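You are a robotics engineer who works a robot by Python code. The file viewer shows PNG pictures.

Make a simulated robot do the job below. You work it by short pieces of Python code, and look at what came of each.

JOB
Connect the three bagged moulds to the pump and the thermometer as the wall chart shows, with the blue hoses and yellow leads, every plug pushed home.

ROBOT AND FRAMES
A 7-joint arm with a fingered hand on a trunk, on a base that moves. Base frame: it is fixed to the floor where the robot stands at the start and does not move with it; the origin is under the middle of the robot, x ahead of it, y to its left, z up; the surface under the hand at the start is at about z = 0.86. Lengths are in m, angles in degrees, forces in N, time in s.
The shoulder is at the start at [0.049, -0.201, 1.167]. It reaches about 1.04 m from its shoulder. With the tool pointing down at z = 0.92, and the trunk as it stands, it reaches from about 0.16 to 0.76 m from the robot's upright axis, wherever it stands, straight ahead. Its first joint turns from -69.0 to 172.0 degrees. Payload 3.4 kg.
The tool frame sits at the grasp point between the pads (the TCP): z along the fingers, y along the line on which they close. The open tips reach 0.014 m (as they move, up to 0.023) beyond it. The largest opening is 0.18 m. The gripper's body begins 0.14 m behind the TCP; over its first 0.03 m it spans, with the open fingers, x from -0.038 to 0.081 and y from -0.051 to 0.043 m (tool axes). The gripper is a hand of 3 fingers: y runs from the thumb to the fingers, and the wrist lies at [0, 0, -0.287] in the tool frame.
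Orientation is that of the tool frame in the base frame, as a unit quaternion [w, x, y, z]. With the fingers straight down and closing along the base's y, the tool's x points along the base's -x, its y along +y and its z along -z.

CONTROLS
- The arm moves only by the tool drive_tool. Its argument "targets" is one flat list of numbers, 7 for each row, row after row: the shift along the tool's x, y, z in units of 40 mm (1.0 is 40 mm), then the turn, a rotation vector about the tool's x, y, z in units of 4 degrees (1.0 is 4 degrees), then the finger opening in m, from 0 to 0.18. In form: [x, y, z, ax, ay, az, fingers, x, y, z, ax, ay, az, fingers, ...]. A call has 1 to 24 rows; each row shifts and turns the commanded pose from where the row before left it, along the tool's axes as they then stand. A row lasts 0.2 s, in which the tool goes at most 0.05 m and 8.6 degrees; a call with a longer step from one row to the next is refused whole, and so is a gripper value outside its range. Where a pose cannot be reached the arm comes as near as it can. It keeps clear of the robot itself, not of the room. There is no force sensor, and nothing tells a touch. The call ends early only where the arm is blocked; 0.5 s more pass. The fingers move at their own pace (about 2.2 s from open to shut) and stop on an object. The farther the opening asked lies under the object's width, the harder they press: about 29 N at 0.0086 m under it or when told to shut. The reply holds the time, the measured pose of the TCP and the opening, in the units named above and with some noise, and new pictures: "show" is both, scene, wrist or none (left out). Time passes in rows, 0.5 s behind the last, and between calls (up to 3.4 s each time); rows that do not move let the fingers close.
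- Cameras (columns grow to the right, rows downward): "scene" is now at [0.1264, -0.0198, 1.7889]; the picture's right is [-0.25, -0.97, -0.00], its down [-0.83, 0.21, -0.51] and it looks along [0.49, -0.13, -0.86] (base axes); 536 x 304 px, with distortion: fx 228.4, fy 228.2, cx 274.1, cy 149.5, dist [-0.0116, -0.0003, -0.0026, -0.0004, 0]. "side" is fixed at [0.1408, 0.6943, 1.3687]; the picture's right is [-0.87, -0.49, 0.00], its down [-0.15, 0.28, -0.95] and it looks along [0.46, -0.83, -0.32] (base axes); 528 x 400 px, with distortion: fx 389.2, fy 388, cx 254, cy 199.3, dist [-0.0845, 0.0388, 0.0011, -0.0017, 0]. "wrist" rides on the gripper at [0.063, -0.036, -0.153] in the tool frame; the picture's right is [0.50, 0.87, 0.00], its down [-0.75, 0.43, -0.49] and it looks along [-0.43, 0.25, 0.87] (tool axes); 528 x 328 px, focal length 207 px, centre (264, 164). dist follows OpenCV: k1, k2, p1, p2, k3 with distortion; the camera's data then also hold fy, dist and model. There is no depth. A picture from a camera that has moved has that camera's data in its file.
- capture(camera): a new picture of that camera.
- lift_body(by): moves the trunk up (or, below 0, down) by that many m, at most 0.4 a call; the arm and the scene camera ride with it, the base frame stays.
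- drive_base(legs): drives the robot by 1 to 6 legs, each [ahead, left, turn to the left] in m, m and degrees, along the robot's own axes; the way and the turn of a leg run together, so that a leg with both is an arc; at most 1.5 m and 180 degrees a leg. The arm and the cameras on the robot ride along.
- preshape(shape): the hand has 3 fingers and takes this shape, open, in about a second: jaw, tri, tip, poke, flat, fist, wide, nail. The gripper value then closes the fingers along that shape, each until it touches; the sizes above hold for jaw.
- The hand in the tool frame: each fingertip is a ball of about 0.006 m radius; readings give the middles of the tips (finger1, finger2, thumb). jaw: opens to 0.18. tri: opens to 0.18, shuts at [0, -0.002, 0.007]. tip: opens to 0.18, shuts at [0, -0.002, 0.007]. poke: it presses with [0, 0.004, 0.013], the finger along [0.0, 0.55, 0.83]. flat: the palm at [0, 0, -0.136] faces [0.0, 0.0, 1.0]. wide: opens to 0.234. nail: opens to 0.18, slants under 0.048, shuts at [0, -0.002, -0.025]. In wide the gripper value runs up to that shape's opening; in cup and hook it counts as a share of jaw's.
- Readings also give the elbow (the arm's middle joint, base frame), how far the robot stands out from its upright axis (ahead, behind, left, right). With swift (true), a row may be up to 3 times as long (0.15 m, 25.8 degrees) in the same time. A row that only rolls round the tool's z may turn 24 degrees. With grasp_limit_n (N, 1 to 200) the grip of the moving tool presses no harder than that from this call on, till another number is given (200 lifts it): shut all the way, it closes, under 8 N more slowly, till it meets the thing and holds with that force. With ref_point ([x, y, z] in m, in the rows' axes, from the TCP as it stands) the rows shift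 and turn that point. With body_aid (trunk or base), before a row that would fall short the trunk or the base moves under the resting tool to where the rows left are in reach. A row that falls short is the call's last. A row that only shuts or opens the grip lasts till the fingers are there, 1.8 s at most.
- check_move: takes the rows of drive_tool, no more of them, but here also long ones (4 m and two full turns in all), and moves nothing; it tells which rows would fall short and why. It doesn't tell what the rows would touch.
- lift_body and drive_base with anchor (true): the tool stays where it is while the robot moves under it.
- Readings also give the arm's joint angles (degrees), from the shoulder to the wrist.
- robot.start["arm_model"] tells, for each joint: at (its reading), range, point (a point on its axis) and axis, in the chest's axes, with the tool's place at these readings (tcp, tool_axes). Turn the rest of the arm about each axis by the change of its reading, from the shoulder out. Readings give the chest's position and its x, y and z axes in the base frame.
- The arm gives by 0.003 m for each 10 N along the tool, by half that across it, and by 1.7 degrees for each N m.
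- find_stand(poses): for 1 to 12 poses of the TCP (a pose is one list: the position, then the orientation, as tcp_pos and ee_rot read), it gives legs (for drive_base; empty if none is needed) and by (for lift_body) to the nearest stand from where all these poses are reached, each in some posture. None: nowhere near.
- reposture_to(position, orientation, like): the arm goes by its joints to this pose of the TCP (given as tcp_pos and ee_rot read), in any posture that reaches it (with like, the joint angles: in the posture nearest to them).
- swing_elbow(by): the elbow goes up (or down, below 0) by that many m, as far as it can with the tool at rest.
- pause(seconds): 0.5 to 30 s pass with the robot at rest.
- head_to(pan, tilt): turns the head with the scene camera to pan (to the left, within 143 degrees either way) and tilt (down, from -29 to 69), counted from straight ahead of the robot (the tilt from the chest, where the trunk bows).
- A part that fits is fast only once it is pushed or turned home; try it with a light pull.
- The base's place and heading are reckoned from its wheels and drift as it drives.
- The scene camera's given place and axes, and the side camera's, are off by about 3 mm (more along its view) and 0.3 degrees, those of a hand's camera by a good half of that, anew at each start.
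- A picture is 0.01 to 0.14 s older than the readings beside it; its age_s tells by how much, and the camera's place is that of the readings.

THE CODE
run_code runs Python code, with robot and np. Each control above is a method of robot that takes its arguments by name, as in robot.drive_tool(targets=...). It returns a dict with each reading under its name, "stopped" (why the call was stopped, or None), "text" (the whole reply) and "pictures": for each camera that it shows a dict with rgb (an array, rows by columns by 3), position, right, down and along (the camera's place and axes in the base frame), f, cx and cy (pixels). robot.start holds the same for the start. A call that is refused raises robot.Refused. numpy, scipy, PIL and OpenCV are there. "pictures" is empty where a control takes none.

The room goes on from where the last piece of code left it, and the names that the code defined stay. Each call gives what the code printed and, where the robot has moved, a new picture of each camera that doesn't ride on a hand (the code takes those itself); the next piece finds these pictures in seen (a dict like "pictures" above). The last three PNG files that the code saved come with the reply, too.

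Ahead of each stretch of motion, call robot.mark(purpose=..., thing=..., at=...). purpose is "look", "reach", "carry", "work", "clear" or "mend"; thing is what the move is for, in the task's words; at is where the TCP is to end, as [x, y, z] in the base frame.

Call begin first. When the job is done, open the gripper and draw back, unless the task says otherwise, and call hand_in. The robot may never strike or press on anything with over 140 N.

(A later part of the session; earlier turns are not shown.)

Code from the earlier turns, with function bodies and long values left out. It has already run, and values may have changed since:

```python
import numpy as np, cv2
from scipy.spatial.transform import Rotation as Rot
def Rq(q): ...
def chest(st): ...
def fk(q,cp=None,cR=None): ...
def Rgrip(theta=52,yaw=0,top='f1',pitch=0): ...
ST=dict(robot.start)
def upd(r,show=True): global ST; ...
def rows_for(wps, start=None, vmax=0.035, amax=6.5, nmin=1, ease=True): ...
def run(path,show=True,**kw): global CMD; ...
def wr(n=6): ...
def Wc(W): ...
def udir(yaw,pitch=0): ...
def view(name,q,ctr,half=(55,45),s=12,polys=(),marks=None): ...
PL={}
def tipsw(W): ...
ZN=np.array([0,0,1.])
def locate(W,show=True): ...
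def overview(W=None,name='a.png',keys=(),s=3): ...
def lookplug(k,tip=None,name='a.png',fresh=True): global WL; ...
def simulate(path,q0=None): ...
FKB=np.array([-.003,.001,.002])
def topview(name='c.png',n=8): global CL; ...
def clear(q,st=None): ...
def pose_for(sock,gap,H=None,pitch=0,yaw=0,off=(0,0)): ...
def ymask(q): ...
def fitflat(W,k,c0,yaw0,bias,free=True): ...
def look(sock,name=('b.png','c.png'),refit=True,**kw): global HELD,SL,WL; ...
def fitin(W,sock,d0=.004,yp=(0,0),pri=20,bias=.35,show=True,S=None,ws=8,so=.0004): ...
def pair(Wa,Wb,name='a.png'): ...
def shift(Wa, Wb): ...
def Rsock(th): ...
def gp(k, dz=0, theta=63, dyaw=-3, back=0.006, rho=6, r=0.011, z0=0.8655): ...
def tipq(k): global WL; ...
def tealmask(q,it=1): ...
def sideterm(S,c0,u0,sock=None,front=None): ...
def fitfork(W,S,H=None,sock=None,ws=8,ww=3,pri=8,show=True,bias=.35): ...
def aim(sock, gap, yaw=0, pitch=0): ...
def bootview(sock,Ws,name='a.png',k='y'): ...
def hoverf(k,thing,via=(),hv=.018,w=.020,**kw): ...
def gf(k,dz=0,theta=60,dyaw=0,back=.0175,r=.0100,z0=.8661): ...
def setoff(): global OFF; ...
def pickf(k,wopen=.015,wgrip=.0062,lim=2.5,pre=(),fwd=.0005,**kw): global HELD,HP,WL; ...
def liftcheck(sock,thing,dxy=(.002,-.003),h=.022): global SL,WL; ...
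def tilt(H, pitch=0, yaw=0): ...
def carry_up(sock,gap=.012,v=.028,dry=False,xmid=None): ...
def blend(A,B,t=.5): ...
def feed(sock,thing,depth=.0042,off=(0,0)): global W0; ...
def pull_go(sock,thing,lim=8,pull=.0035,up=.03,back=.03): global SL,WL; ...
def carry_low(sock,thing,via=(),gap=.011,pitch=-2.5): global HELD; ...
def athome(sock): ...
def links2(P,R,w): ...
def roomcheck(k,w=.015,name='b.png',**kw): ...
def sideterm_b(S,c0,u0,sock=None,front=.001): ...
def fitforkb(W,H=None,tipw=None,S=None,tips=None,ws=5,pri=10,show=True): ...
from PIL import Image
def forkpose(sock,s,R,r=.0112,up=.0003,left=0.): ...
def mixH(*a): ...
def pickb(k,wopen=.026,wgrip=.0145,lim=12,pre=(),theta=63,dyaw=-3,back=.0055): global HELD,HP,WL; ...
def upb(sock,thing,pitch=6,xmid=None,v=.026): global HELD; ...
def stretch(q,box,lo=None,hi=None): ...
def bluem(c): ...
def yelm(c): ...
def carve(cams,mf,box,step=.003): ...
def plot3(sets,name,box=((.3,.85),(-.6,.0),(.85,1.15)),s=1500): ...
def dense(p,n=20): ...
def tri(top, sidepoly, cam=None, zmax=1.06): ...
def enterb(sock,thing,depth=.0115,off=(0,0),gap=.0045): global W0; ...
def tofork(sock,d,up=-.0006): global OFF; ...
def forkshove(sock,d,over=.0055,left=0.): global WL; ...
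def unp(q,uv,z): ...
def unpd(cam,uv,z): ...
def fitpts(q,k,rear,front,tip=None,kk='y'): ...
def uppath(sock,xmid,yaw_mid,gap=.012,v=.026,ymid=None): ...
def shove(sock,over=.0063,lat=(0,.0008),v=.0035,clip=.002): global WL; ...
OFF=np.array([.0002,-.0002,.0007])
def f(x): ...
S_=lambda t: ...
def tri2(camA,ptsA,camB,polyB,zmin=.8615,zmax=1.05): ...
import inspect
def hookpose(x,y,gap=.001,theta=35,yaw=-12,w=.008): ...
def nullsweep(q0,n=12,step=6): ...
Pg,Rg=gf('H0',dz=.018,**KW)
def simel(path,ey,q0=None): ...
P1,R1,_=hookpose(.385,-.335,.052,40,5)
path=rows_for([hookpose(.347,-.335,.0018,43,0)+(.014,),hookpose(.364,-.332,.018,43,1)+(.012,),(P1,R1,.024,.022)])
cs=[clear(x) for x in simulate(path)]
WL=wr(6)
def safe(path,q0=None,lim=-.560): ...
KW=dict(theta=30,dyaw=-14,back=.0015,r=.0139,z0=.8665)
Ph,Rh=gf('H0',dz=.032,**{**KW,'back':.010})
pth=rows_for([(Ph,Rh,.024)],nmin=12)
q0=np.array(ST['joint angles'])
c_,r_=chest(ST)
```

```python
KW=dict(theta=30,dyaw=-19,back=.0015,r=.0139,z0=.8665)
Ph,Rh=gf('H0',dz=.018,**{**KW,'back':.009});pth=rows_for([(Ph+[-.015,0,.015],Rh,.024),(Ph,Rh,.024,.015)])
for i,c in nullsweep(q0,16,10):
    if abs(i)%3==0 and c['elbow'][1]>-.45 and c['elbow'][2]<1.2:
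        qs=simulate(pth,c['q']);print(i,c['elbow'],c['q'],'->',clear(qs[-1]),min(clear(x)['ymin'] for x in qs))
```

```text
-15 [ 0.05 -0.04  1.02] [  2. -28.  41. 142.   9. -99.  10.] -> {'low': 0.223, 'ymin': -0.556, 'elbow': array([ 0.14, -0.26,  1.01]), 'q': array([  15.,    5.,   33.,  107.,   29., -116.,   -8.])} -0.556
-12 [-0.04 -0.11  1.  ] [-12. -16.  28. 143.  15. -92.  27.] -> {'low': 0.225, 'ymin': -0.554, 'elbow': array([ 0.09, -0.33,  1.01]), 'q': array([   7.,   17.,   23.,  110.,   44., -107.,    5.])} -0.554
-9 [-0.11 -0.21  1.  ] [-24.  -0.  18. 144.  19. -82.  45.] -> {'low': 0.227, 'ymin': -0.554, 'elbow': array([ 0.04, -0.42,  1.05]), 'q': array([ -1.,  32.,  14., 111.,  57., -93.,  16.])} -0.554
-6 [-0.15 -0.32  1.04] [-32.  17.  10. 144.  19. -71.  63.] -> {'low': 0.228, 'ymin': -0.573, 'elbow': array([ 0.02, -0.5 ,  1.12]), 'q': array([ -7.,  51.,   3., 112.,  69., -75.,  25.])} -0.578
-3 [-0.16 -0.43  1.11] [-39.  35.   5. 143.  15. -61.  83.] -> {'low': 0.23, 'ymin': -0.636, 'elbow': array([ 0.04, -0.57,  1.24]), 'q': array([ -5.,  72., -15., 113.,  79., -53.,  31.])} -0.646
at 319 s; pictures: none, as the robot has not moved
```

```python
Pu=Ph+[-.005,.012,.065];pu=rows_for([(Pu,Rh,.024)],nmin=12)
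for ey in (-.38,-.41):
    q1=simel(pu,ey)[-1];print(ey,clear(q1))
    for t in np.linspace(0,1,9):
        q_=q0+(q1-q0)*t;p,R,_,_=fk(q_,c_,r_);tp=p-FKB+np.array(ST['fingertips'])@R.T;print('  ',round(t,2),(p-FKB).round(3),'tipz',tp[:,2].min().round(3),clear(q_)['ymin'])
    Pd,Rd=gf('H0',**KW);safe(rows_for([(Ph,Rh,.024),(Pd,Rd,.012)],start=[Pu,Rh,.024]),q1)
print(Pu,Rot.from_matrix(Rh).as_quat())
```

```text
-0.38 {'low': 0.292, 'ymin': -0.542, 'elbow': array([ 0.08, -0.38,  1.03]), 'q': array([   5.,   26.,   20.,  118.,   54., -109.,   18.])}
   0.0 [ 0.383 -0.334  0.927] tipz 0.915 -0.577
   0.12 [ 0.403 -0.377  0.923] tipz 0.91 -0.564
   0.25 [ 0.417 -0.409  0.92 ] tipz 0.907 -0.549
   0.38 [ 0.427 -0.43   0.918] tipz 0.904 -0.535
   0.5 [ 0.436 -0.438  0.918] tipz 0.904 -0.519
   0.62 [ 0.445 -0.435  0.92 ] tipz 0.907 -0.503
   0.75 [ 0.455 -0.422  0.926] tipz 0.915 -0.512
   0.88 [ 0.466 -0.4    0.939] tipz 0.928 -0.528
   1.0 [ 0.476 -0.372  0.958] tipz 0.947 -0.542
pred {'low': 0.207, 'ymin': -0.547, 'elbow': array([ 0.06, -0.37,  1.02]), 'q': array([  2.,  24.,  17., 109.,  50., -98.,  10.])} min y -0.552 low 0.207
-0.41 {'low': 0.293, 'ymin': -0.542, 'elbow': array([ 0.06, -0.41,  1.04]), 'q': array([   2.,   31.,   17.,  119.,   59., -103.,   21.])}
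   0.0 [ 0.383 -0.334  0.927] tipz 0.915 -0.577
   0.12 [ 0.401 -0.372  0.921] tipz 0.908 -0.566
   0.25 [ 0.414 -0.4    0.916] tipz 0.903 -0.555
   0.38 [ 0.425 -0.419  0.914] tipz 0.9 -0.544
   0.5 [ 0.435 -0.427  0.913] tipz 0.9 -0.532
   0.62 [ 0.445 -0.424  0.916] tipz 0.904 -0.52
   0.75 [ 0.455 -0.413  0.924] tipz 0.913 -0.512
   0.88 [ 0.466 -0.395  0.938] tipz 0.927 -0.527
   1.0 [ 0.476 -0.372  0.958] tipz 0.947 -0.542
pred {'low': 0.208, 'ymin': -0.547, 'elbow': array([ 0.05, -0.39,  1.03]), 'q': array([ -0.,  28.,  14., 110.,  54., -94.,  13.])} min y -0.552 low 0.208
[ 0.4762 -0.3723  0.9583] [ 0.7399  0.6209  0.2549 -0.0449]
at 319 s; pictures: none, as the robot has not moved
```

```python
q1=simel(pu,-.41)[-1];xq=Rot.from_matrix(Rh).as_quat();Pd,Rd=gf('H0',**KW)
robot.mark(purpose='reach',thing='yellow plug for BAG 1 TEMP',at=Pd.tolist())
r=robot.reposture_to(position=Pu.tolist(),orientation=[float(xq[3]),*map(float,xq[:3])],like=[float(x) for x in q1]);upd(r,False);print(r['text'][:600]);CMD=[Pu.copy(),Rh.copy(),.024]
print('err',((np.array(r['tcp_pos'])-Pu)*1e3).round(1),np.degrees(Rot.from_matrix(Rq(r['ee_rot'])@Rh.T).as_rotvec()).round(2))
path=rows_for([(Ph,Rh,.024,.018)])
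if r['stopped'] is None and safe(path):
    run(path);lookplug('H0');overview(name='b.png',keys=['H0']);print(tipsw(WL).round(4))
```

```text
clock: 322.3
tcp_pos: [0.4769, -0.3726, 0.9591]
ee_rot: [-0.047, 0.74, 0.621, 0.255]
width: 0.0252
shape: jaw
fingertips: [[0.0154, 0.0095, 0.0072], [-0.0161, 0.0093, 0.0069], [-0.0008, -0.0184, 0.0071]]
joint angles: [1.4, 32.0, 17.2, 119.4, 59.4, -102.5, 22.0]
elbow: [0.063, -0.4127, 1.0494]
trunk travel left (down, up): [-0.475, 0.067]
robot x, y, heading: [0.0035, -0.001, -0.1]
stands out: [0.505, 0.256, 0.238, 0.536]
chest position: [0.0017, -0.0079, 1.3694]
chest axes: [[1.0, 0.0001, -0.0039], [0.0, 1.0, 0.005], [0.0039, -0.005, 1.0]]
head pan, tilt: [-14.4, 59.1]
err [ 0.7 -0.3  0.8] [0.18 0.14 0.07]
pred {'low': 0.226, 'ymin': -0.554, 'elbow': array([ 0.04, -0.41,  1.04]), 'q': array([ -1.,  30.,  15., 112.,  56., -95.,  15.])} min y -0.554 low 0.226
t 323.8 stop None tcp [0.4804, -0.3837, 0.8931] err mm [-0.8  0.6 -0.2] deg [0.3 0.2 0.1] w 0.0252 
   q [-2.0, 33.3, 13.5, 112.0, 58.2, -92.4, 16.6] elb [0.0374, -0.4186, 1.0527] tips [[0.0154, 0.0095, 0.0072], [-0.0161, 0.0093, 0.0069], [-0.0008, -0.0184, 0.0071]]
H0 (array([ 0.4835, -0.3775,  0.866 ]), np.float64(68.82856828477114)) moved mm [0.5 0.5 0. ]
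a.png box (204, 87, 314, 171) s 11
b.png box (0, 0, 528, 328) s 3
[[ 0.4934 -0.3699  0.8963]
 [ 0.49   -0.3981  0.8828]
 [ 0.4655 -0.3781  0.8824]]
at 324 s; pictures: scene, side, a.png, b.png
```

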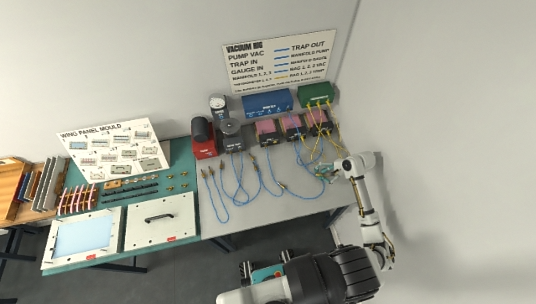

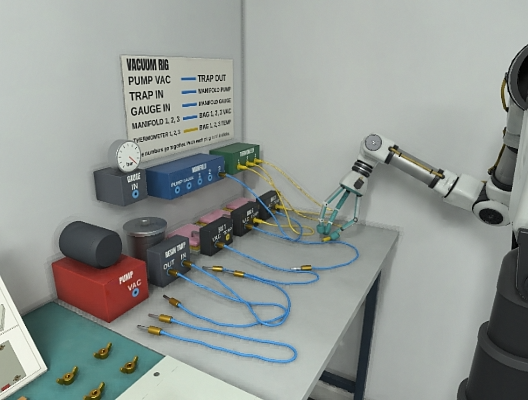

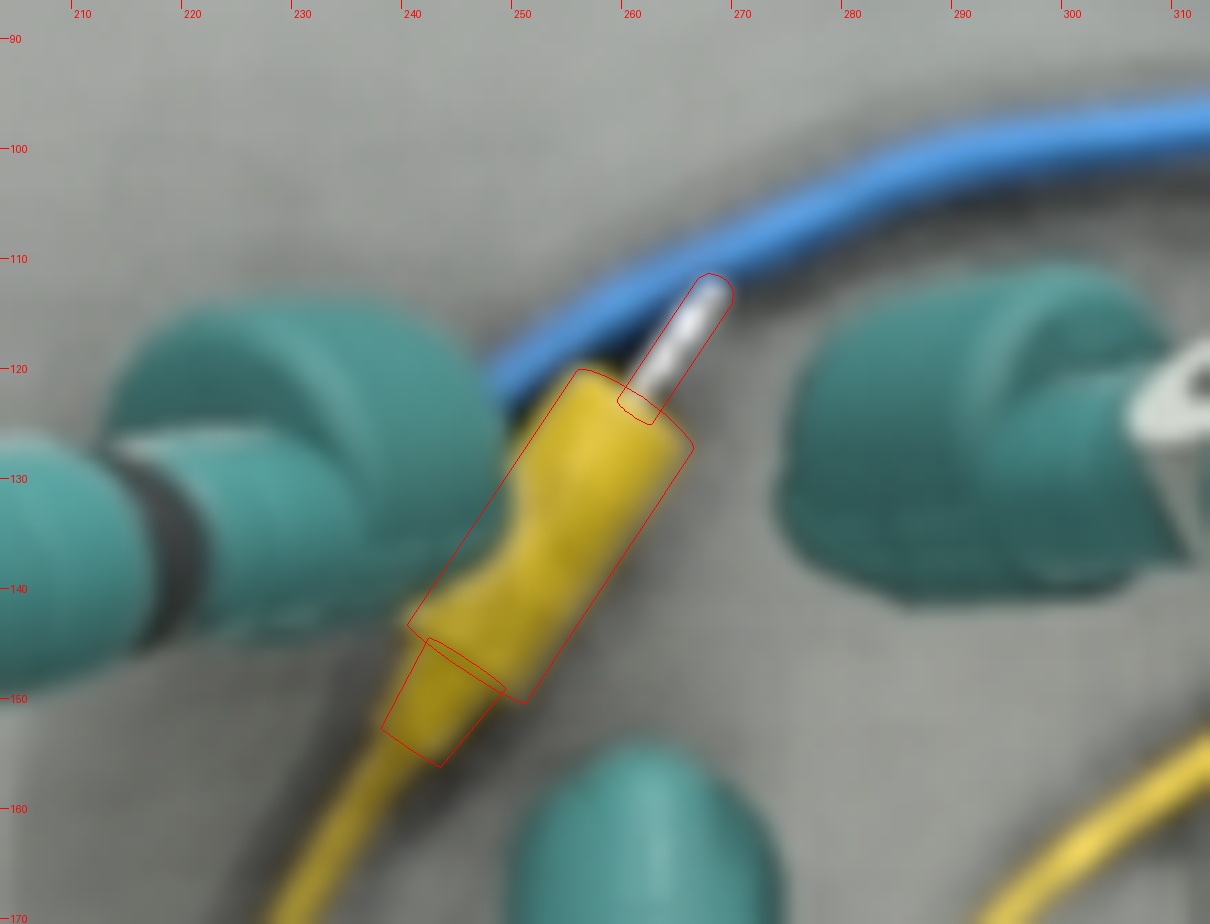

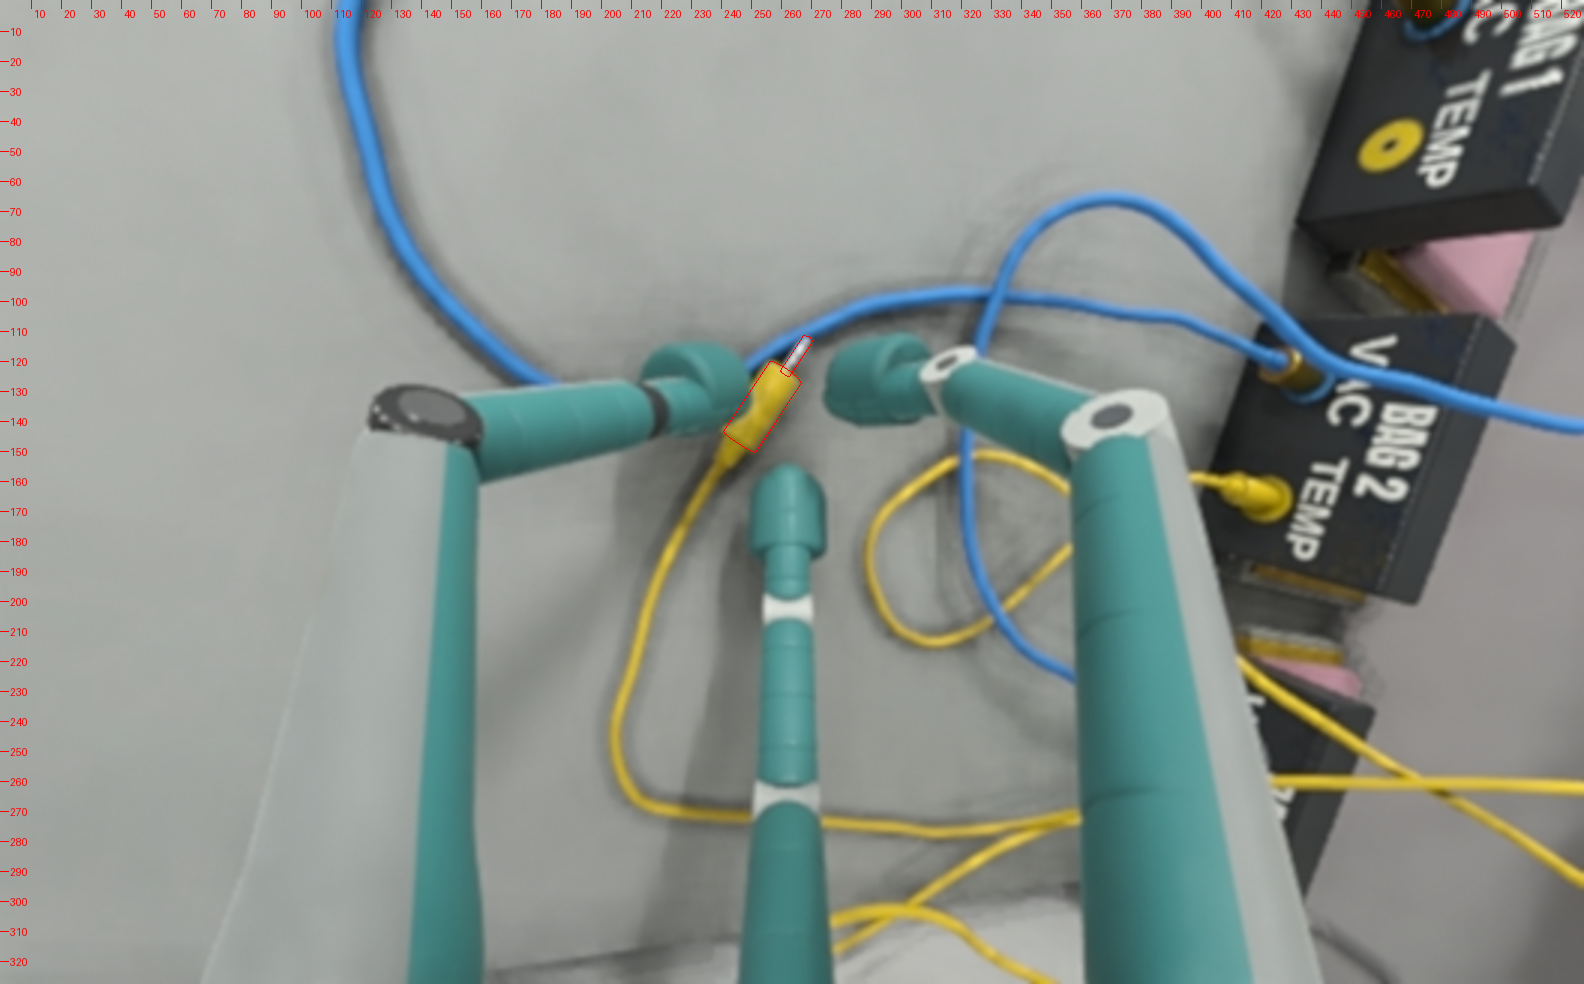

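```python
q=Wc(WL);c,yaw=PL['H0'];u=udir(yaw);v=np.cross(ZN,u)
hp=unp(q,[(290,101),(278,105),(268,109.5),(258,115),(249,121.5),(185,127),(172,122),(160,114)],.863);print(np.c_[hp,(hp-c)@u*1e3,(hp-c)@v*1e3].round(3))
wp=unp(q,[(239,156),(232,167),(226,178),(218,196)],.863);print(np.c_[wp,(wp-c)@u*1e3,(wp-c)@v*1e3].round(3))
t=tipsw(WL)-c;print(t@u*1e3,t@v*1e3);topview('c.png')
im=Image.open('c.png').crop((850,550,1350,1000)).resize((1250,1125),Image.BICUBIC);im.save('c.png')
```

```text
[[  0.514  -0.335   0.863  50.354 -13.191]
 [  0.502  -0.343   0.863  38.83   -4.818]
 [  0.493  -0.35    0.863  28.778   1.207]
 [  0.484  -0.358   0.863  18.348   6.472]
 [  0.477  -0.366   0.863   8.118  10.231]
 [  0.424  -0.385   0.863 -28.839  52.771]
 [  0.414  -0.384   0.863 -31.221  62.74 ]
 [  0.404  -0.38    0.863 -31.12   72.772]]
[[  0.476  -0.4     0.863 -23.535  -0.489]
 [  0.471  -0.411   0.863 -35.749  -0.766]
 [  0.468  -0.422   0.863 -47.394  -1.874]
 [  0.465  -0.441   0.863 -65.58   -5.208]]
[ 10.6577 -16.9213  -7.1228] [ -6.4742 -13.4916  16.5963]
at 324 s; pictures: c.png
```

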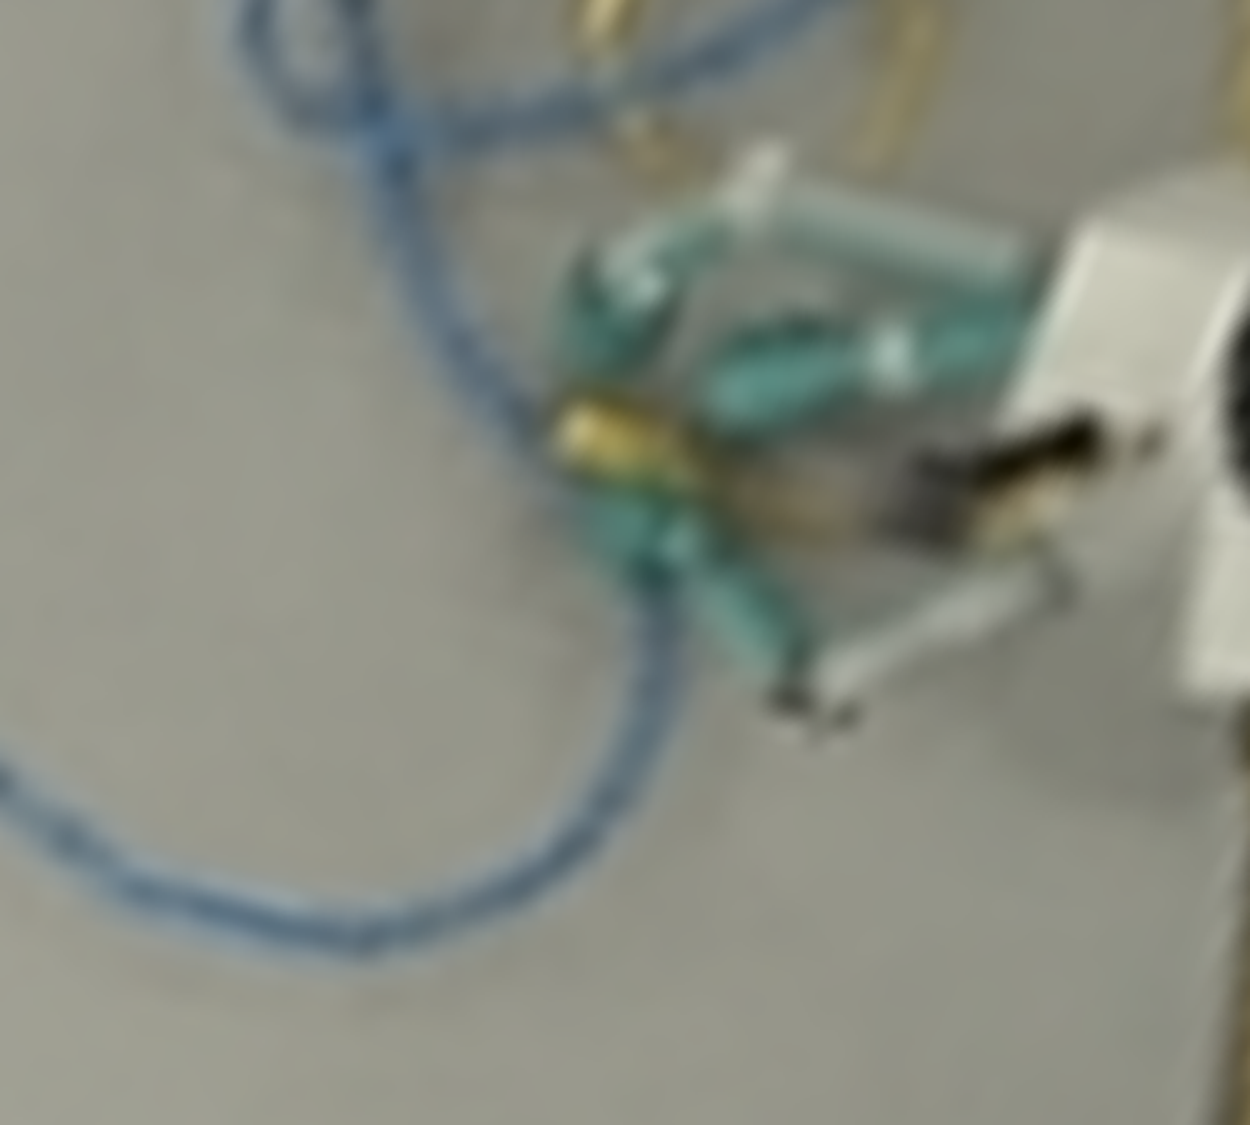

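```python
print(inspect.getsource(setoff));setoff();print(OFF)
K0=dict(dyaw=-18.8,r=.0183,z0=.8668)
Pa,Ra=gf('H0',dz=.008,theta=27,back=.0185,**K0);Pb,Rb=gf('H0',theta=27,back=.0185,**K0);Pc,Rc=gf('H0',theta=30,back=.0015,**K0);Pd,Rd=gf('H0',theta=30,back=.0015,dyaw=-18.8,r=.0145,z0=.8665)
sh=-v*.001
path=rows_for([(Pa+sh,Ra,.024,.008),(Pb+sh,Rb,.024,.005),(Pc,Rc,.024,.007)])
if safe(path):
    robot.mark(purpose='reach',thing='yellow plug for BAG 1 TEMP',at=Pd.tolist())
    run(path,grasp_limit_n=3);lookplug('H0');t=tipsw(WL)-PL['H0'][0];print(t@u*1e3,t@v*1e3,tipsw(WL)[:,2],WL['fit'][0]-CMD[0])
```

```text
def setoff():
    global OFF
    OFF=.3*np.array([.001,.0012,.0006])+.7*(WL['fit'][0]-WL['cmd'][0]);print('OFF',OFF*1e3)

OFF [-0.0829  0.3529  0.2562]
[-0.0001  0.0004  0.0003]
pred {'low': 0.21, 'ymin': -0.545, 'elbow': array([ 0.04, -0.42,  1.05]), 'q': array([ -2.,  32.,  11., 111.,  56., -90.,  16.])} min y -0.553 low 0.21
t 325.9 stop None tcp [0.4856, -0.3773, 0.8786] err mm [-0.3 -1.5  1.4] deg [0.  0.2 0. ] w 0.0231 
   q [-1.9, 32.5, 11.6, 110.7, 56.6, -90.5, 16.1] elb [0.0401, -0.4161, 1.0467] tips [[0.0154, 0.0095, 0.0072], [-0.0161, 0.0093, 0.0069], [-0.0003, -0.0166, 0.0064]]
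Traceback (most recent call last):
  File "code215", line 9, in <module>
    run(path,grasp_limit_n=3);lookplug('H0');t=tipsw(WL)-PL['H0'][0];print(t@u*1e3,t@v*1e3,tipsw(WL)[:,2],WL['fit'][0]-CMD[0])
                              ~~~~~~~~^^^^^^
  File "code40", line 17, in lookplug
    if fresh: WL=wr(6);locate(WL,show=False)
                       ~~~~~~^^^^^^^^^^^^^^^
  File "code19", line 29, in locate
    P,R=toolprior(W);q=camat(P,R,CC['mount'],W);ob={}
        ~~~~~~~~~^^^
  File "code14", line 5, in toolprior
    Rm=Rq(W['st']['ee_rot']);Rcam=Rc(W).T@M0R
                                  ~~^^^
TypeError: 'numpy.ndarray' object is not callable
at 326 s; pictures: scene, side
```

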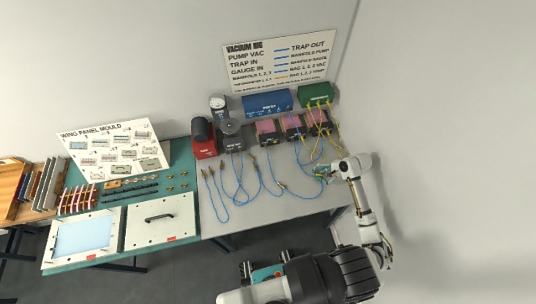

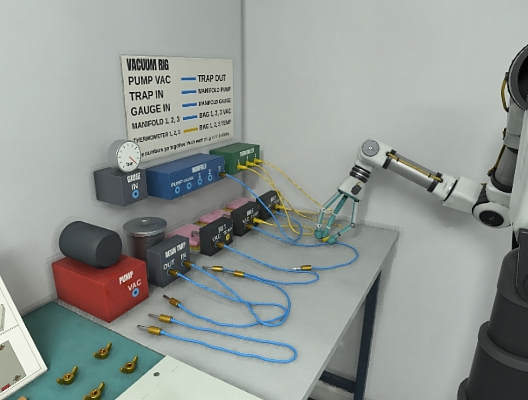

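```python
import linecache,re,types,dis
Rcc=Rc
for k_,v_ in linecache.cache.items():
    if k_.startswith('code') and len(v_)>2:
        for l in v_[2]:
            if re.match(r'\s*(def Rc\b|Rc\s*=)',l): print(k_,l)
def gl(code):
    s={i.argval for i in dis.get_instructions(code) if i.opname=='LOAD_GLOBAL'}
    for c2 in code.co_consts:
        if isinstance(c2,types.CodeType): s|=gl(c2)
    return s
use={}
for n_,f_ in list(globals().items()):
    if isinstance(f_,types.FunctionType) and f_.__code__.co_filename.startswith('code'):
        for g in gl(f_.__code__): use.setdefault(g,[]).append(n_)
print({g:(type(globals()[g]).__name__,w_[:3]) for g,w_ in use.items() if g in globals() and not callable(globals()[g]) and not isinstance(globals()[g],types.ModuleType)})
```

```text
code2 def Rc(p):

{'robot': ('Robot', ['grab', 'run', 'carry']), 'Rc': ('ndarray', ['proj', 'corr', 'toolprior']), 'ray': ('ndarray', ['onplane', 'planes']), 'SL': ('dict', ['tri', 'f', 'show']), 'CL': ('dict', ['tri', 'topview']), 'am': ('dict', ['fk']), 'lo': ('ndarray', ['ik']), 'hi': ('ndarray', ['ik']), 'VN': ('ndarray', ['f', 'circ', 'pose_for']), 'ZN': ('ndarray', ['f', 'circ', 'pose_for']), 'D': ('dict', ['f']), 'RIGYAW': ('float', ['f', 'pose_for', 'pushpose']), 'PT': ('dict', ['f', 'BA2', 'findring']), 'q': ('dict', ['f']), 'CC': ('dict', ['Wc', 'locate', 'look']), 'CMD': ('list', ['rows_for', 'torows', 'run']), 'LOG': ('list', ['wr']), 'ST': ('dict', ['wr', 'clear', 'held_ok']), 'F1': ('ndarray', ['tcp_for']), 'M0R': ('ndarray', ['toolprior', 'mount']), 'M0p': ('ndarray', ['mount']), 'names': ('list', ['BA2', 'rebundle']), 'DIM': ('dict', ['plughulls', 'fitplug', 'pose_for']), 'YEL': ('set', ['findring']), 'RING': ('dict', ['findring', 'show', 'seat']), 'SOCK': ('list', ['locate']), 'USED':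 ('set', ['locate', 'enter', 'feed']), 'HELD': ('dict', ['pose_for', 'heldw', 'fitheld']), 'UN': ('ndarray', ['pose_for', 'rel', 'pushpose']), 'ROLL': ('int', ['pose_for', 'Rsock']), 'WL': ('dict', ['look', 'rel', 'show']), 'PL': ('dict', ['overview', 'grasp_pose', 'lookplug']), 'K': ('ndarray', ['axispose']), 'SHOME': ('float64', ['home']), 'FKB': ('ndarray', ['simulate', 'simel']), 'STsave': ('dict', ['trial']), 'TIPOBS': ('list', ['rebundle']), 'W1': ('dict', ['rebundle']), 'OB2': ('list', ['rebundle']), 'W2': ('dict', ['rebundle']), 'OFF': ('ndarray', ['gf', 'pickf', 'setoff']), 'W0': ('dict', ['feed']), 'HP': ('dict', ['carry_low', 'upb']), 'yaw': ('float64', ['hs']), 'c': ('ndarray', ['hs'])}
at 326 s; pictures: none, as the robot has not moved
```

```python
L2=linecache.cache['code2'][2];i=[j for j,l in enumerate(L2) if l.startswith('def Rc')][0];src=L2[i]
for l in L2[i+1:]:
    if l.startswith((' ','\t')): src+=l
    else: break
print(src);exec(src)
lookplug('H0');t=tipsw(WL)-PL['H0'][0];print(t@u*1e3,t@v*1e3,tipsw(WL)[:,2],WL['fit'][0]-CMD[0])
```

```text
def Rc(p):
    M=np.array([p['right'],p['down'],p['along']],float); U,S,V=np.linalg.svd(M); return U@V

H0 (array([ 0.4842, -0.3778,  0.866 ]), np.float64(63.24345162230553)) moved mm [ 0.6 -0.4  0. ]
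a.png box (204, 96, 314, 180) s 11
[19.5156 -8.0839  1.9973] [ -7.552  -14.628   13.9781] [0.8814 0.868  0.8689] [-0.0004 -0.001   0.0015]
at 326 s; pictures: a.png
```

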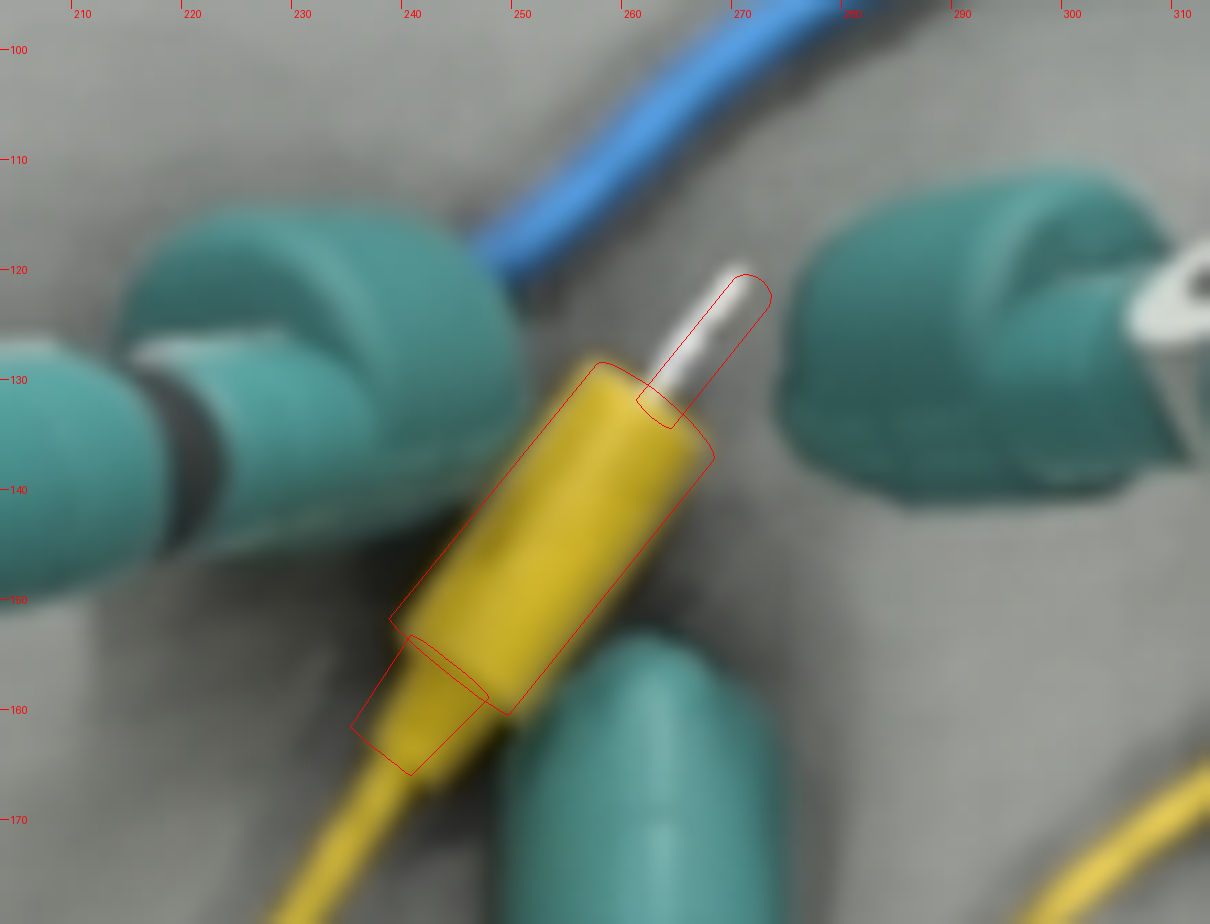

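```python
Pd,Rd=gf('H0',theta=30,back=.002,dyaw=50-PL['H0'][1],r=.0145,z0=.8663);print((Pd-CMD[0])*1e3)
run([(CMD[0]*.5+Pd*.5,Rd,.0125),(Pd,Rd,.0125),(Pd,Rd,.0125)],grasp_limit_n=3);lookplug('H0');t=tipsw(WL)-PL['H0'][0];print(t@u*1e3,t@v*1e3,tipsw(WL)[:,2],WL['fit'][0]-CMD[0])
```

```text
[-0.7914 -2.0261 -1.45  ]
t 326.8 stop None tcp [0.4861, -0.378, 0.8773] err mm [ 1.  -0.1  1.6] deg [0.2 0.1 0.2] w 0.0151 
   q [-1.9, 32.5, 11.6, 110.3, 56.7, -90.3, 15.8] elb [0.0401, -0.4161, 1.0467] tips [[0.0086, 0.0045, 0.0062], [-0.0108, 0.0081, 0.0065], [0.0006, -0.0122, 0.0069]]
H0 (array([ 0.485 , -0.3798,  0.866 ]), np.float64(61.381631132667515)) moved mm [ 0.8 -1.9  0. ]
a.png box (205, 97, 315, 181) s 11
[13.0347 -3.2273  4.1927] [ -3.2429 -11.2439  10.824 ] [0.8764 0.8686 0.8682] [ 0.0005 -0.      0.0012]
at 327 s; pictures: scene, side, a.png
```

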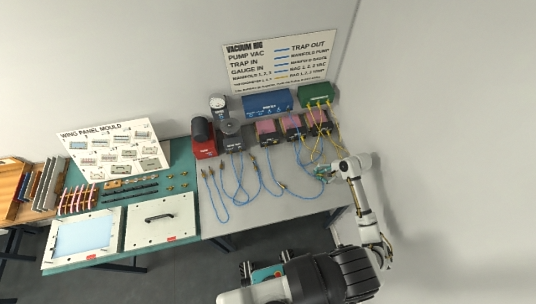

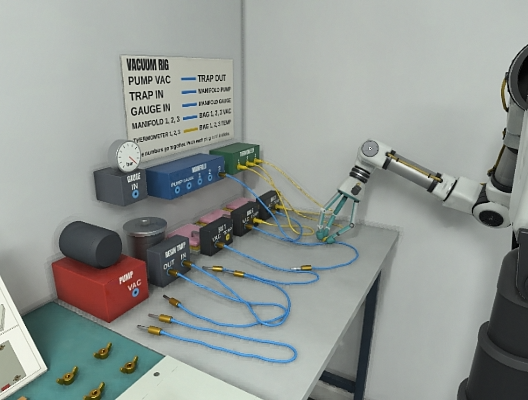

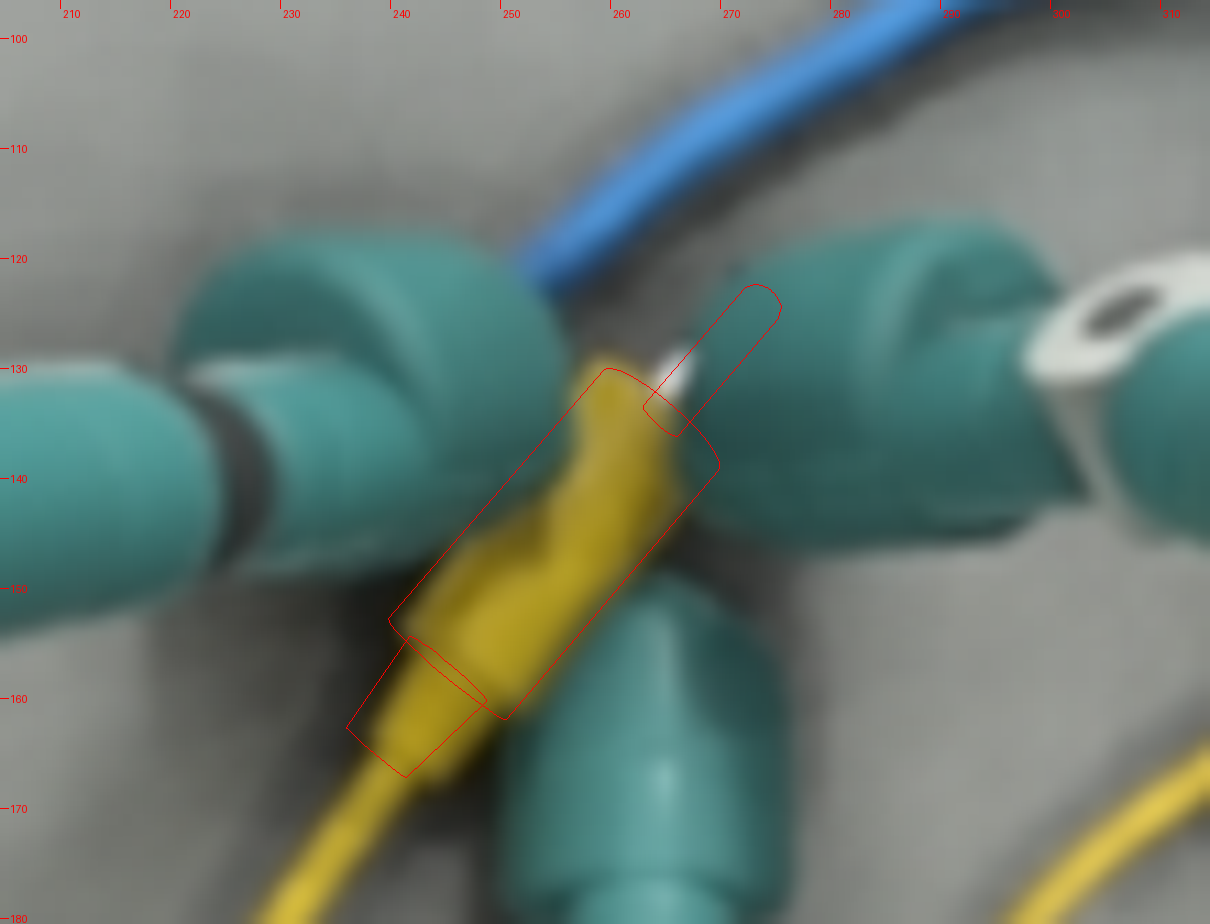

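```python
def midpose(x,y,z,theta,yaw,r):
    R=Rgrip(theta,yaw);mid=(np.array([0,-r,.007])+np.array([-.866*r,.5*r,.007]))/2
    return np.array([x,y,z])-R@mid-OFF,R
Ps,Rs_=midpose(.517,-.256,.8675,38,2,.0135);Pm,Rm_=midpose(.497,-.32,.884,34,32,.0135)
lift=rows_for([(CMD[0]+[0,0,.014],CMD[1],.0125,.006)]);rest=rows_for([(Pm,Rm_,.0125,.02),(Ps+[0,0,.012],Rs_,.0125,.02),(Ps,Rs_,.0125,.006)],start=lift[-1],amax=7)
if safe(lift+rest):
    robot.mark(purpose='carry',thing='yellow plug for BAG 1 TEMP (to open table, to grip it from behind)',at=Ps.tolist())
    r=run(lift)
    if r['width']>.012: run(rest)
    WL=wr(6);locate(WL);print(tipsw(WL).round(4));overview(name='a.png');topview('c.png')
```

```text
pred {'low': 0.2, 'ymin': -0.311, 'elbow': array([-0.  , -0.22,  0.98]), 'q': array([ -7.,   2.,  -3., 122.,   0., -77.,  62.])} min y -0.547 low 0.2
t 328.2 stop None tcp [0.4853, -0.3783, 0.8889] err mm [ 0.2 -0.4 -0.8] deg [0.  0.2 0. ] w 0.0149 
   q [-1.7, 33.1, 12.2, 111.8, 57.4, -91.6, 17.0] elb [0.0418, -0.4161, 1.0518] tips [[0.0071, 0.0051, 0.0047], [-0.0103, 0.0081, 0.0062], [0.0006, -0.0122, 0.0069]]
t 330.9 stop None tcp [0.5176, -0.2573, 0.8779] err mm [-0.5 -1.   1. ] deg [ 0.1 -0.1 -0. ] w 0.0148 
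   q [-7.4, 1.0, -1.8, 122.6, 0.6, -76.9, 60.2] elb [0.002, -0.2054, 0.9816] tips [[0.0071, 0.0051, 0.0047], [-0.0103, 0.0081, 0.0062], [0.0006, -0.0122, 0.0069]]
fit-cmd mm [-0.3  0.1  0.6] deg [ 0.08 -0.05 -0.01]
[[ 0.5276 -0.2567  0.8792]
 [ 0.5182 -0.2683  0.8696]
 [ 0.5173 -0.2453  0.8686]]
a.png box (0, 0, 528, 328) s 3
at 331 s; pictures: scene, side, a.png, c.png
```

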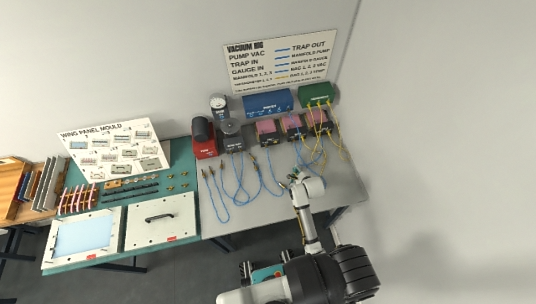

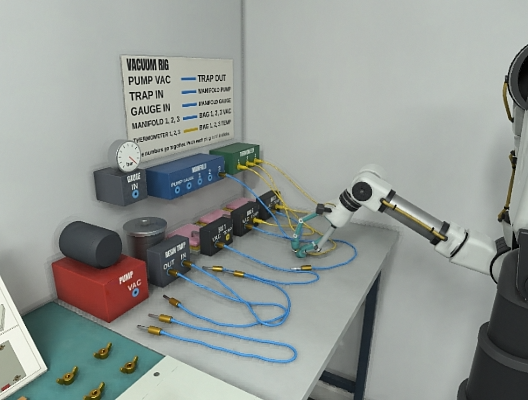

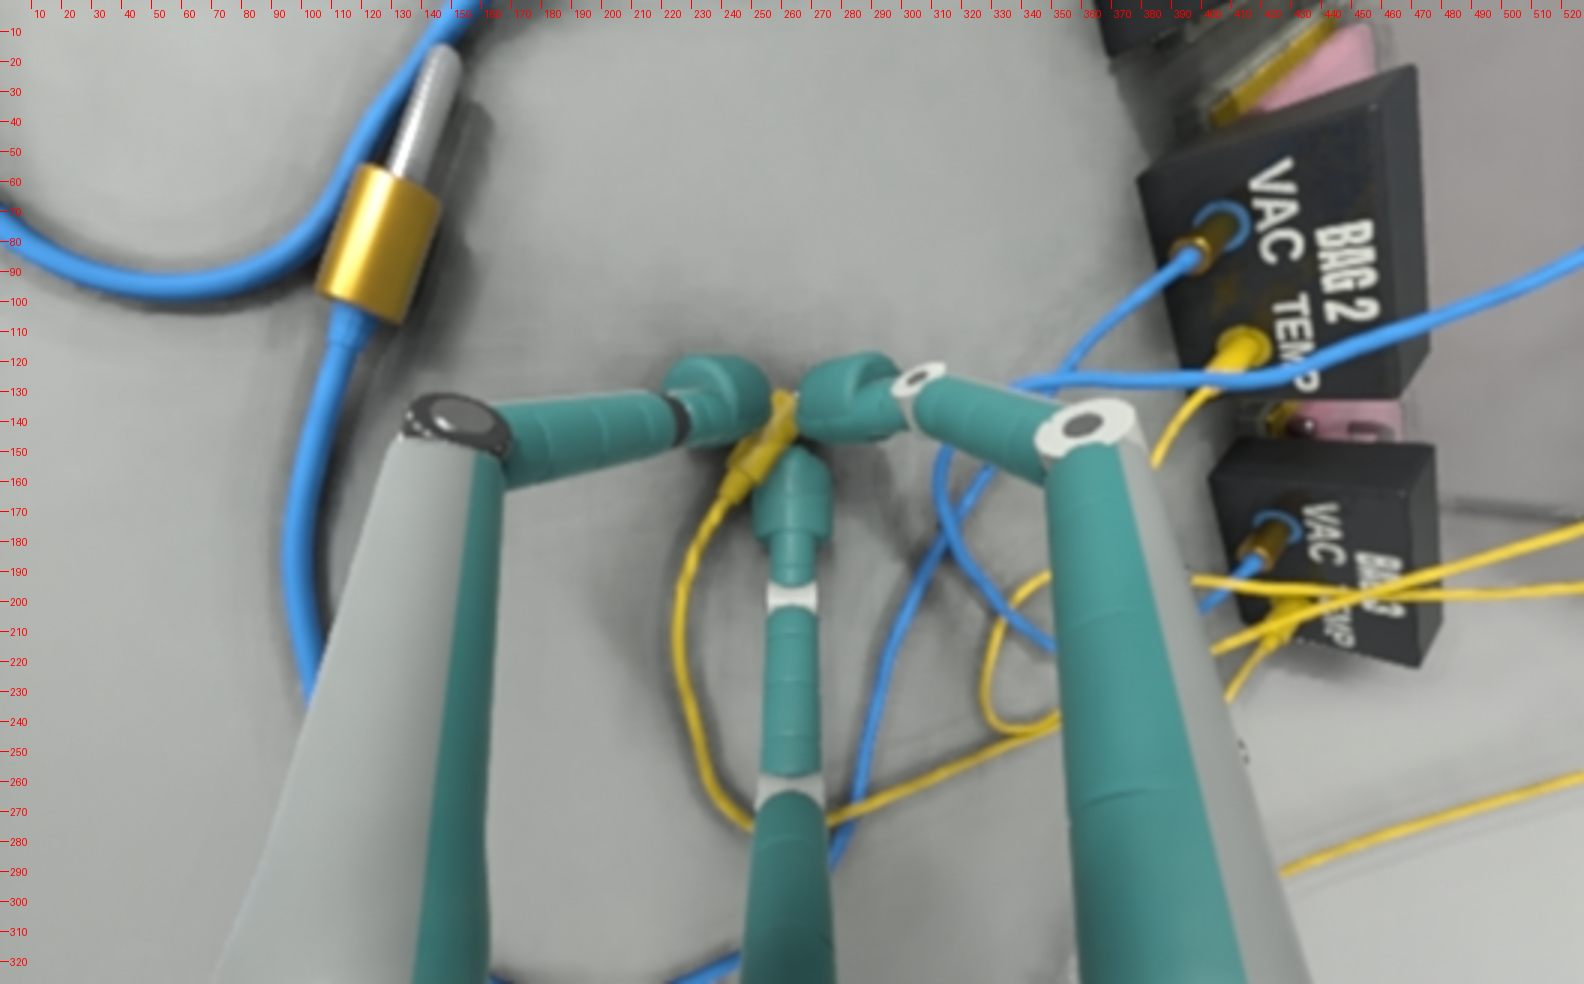

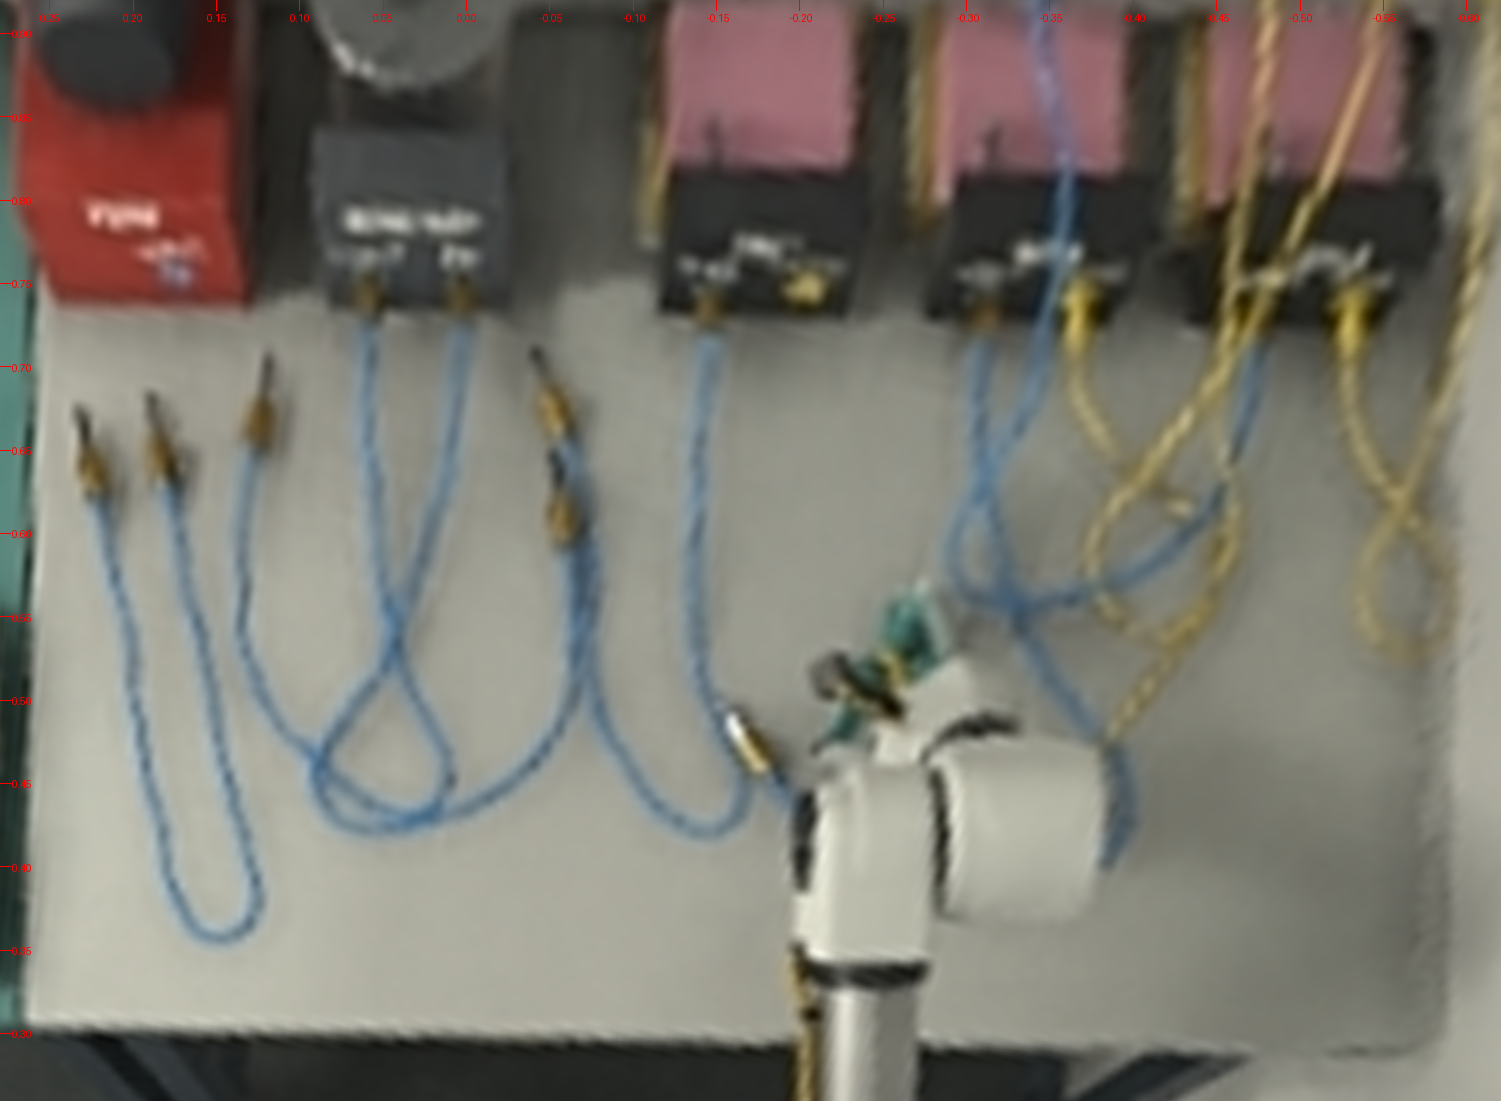

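```python
PL['H0']=(np.array([.517,-.256,.866]),22.)
Pg,Rg=gf('H0',dz=.02)
path=[(CMD[0],CMD[1],.024)]+rows_for([(CMD[0]+[-.002,0,.014],CMD[1],.024,.008),(Pg,Rg,.020,.012)])
if safe(path):
    robot.mark(purpose='reach',thing='yellow plug for BAG 1 TEMP',at=gf('H0')[0].tolist())
    run(path);WL=wr(6);locate(WL);overview(name='b.png',keys=['H0']);view('a.png',Wc(WL),(255,130),(55,42),11);topview('c.png')
```

```text
pred {'low': 0.121, 'ymin': -0.417, 'elbow': array([-0.1 , -0.31,  1.02]), 'q': array([-23.,  16.,   6., 125.,  39., -46.,  35.])} min y -0.417 low 0.121
t 334.1 stop None tcp [0.4982, -0.2645, 0.8946] err mm [ 0.6 -0.3  0.9] deg [-0.   0.1 -0.1] w 0.0193 
   q [-23.3, 15.8, 6.3, 125.5, 38.8, -45.8, 35.4] elb [-0.0998, -0.3093, 1.017] tips [[0.0138, 0.0081, 0.007], [-0.0138, 0.0081, 0.0084], [-0.0009, -0.0171, 0.0071]]
rings {'m1': (-0.0, -0.0, 1.01), 'm2': (0.0, 0.0, 1.01), 'b1t': (-0.1, -0.0, 1.04)}
fit-cmd mm [0.1 0.  0.4] deg [ 0.03  0.08 -0.01]
b.png box (0, 0, 528, 328) s 3
a.png box (200, 88, 310, 172) s 11
at 334 s; pictures: scene, side, b.png, a.png, c.png
```

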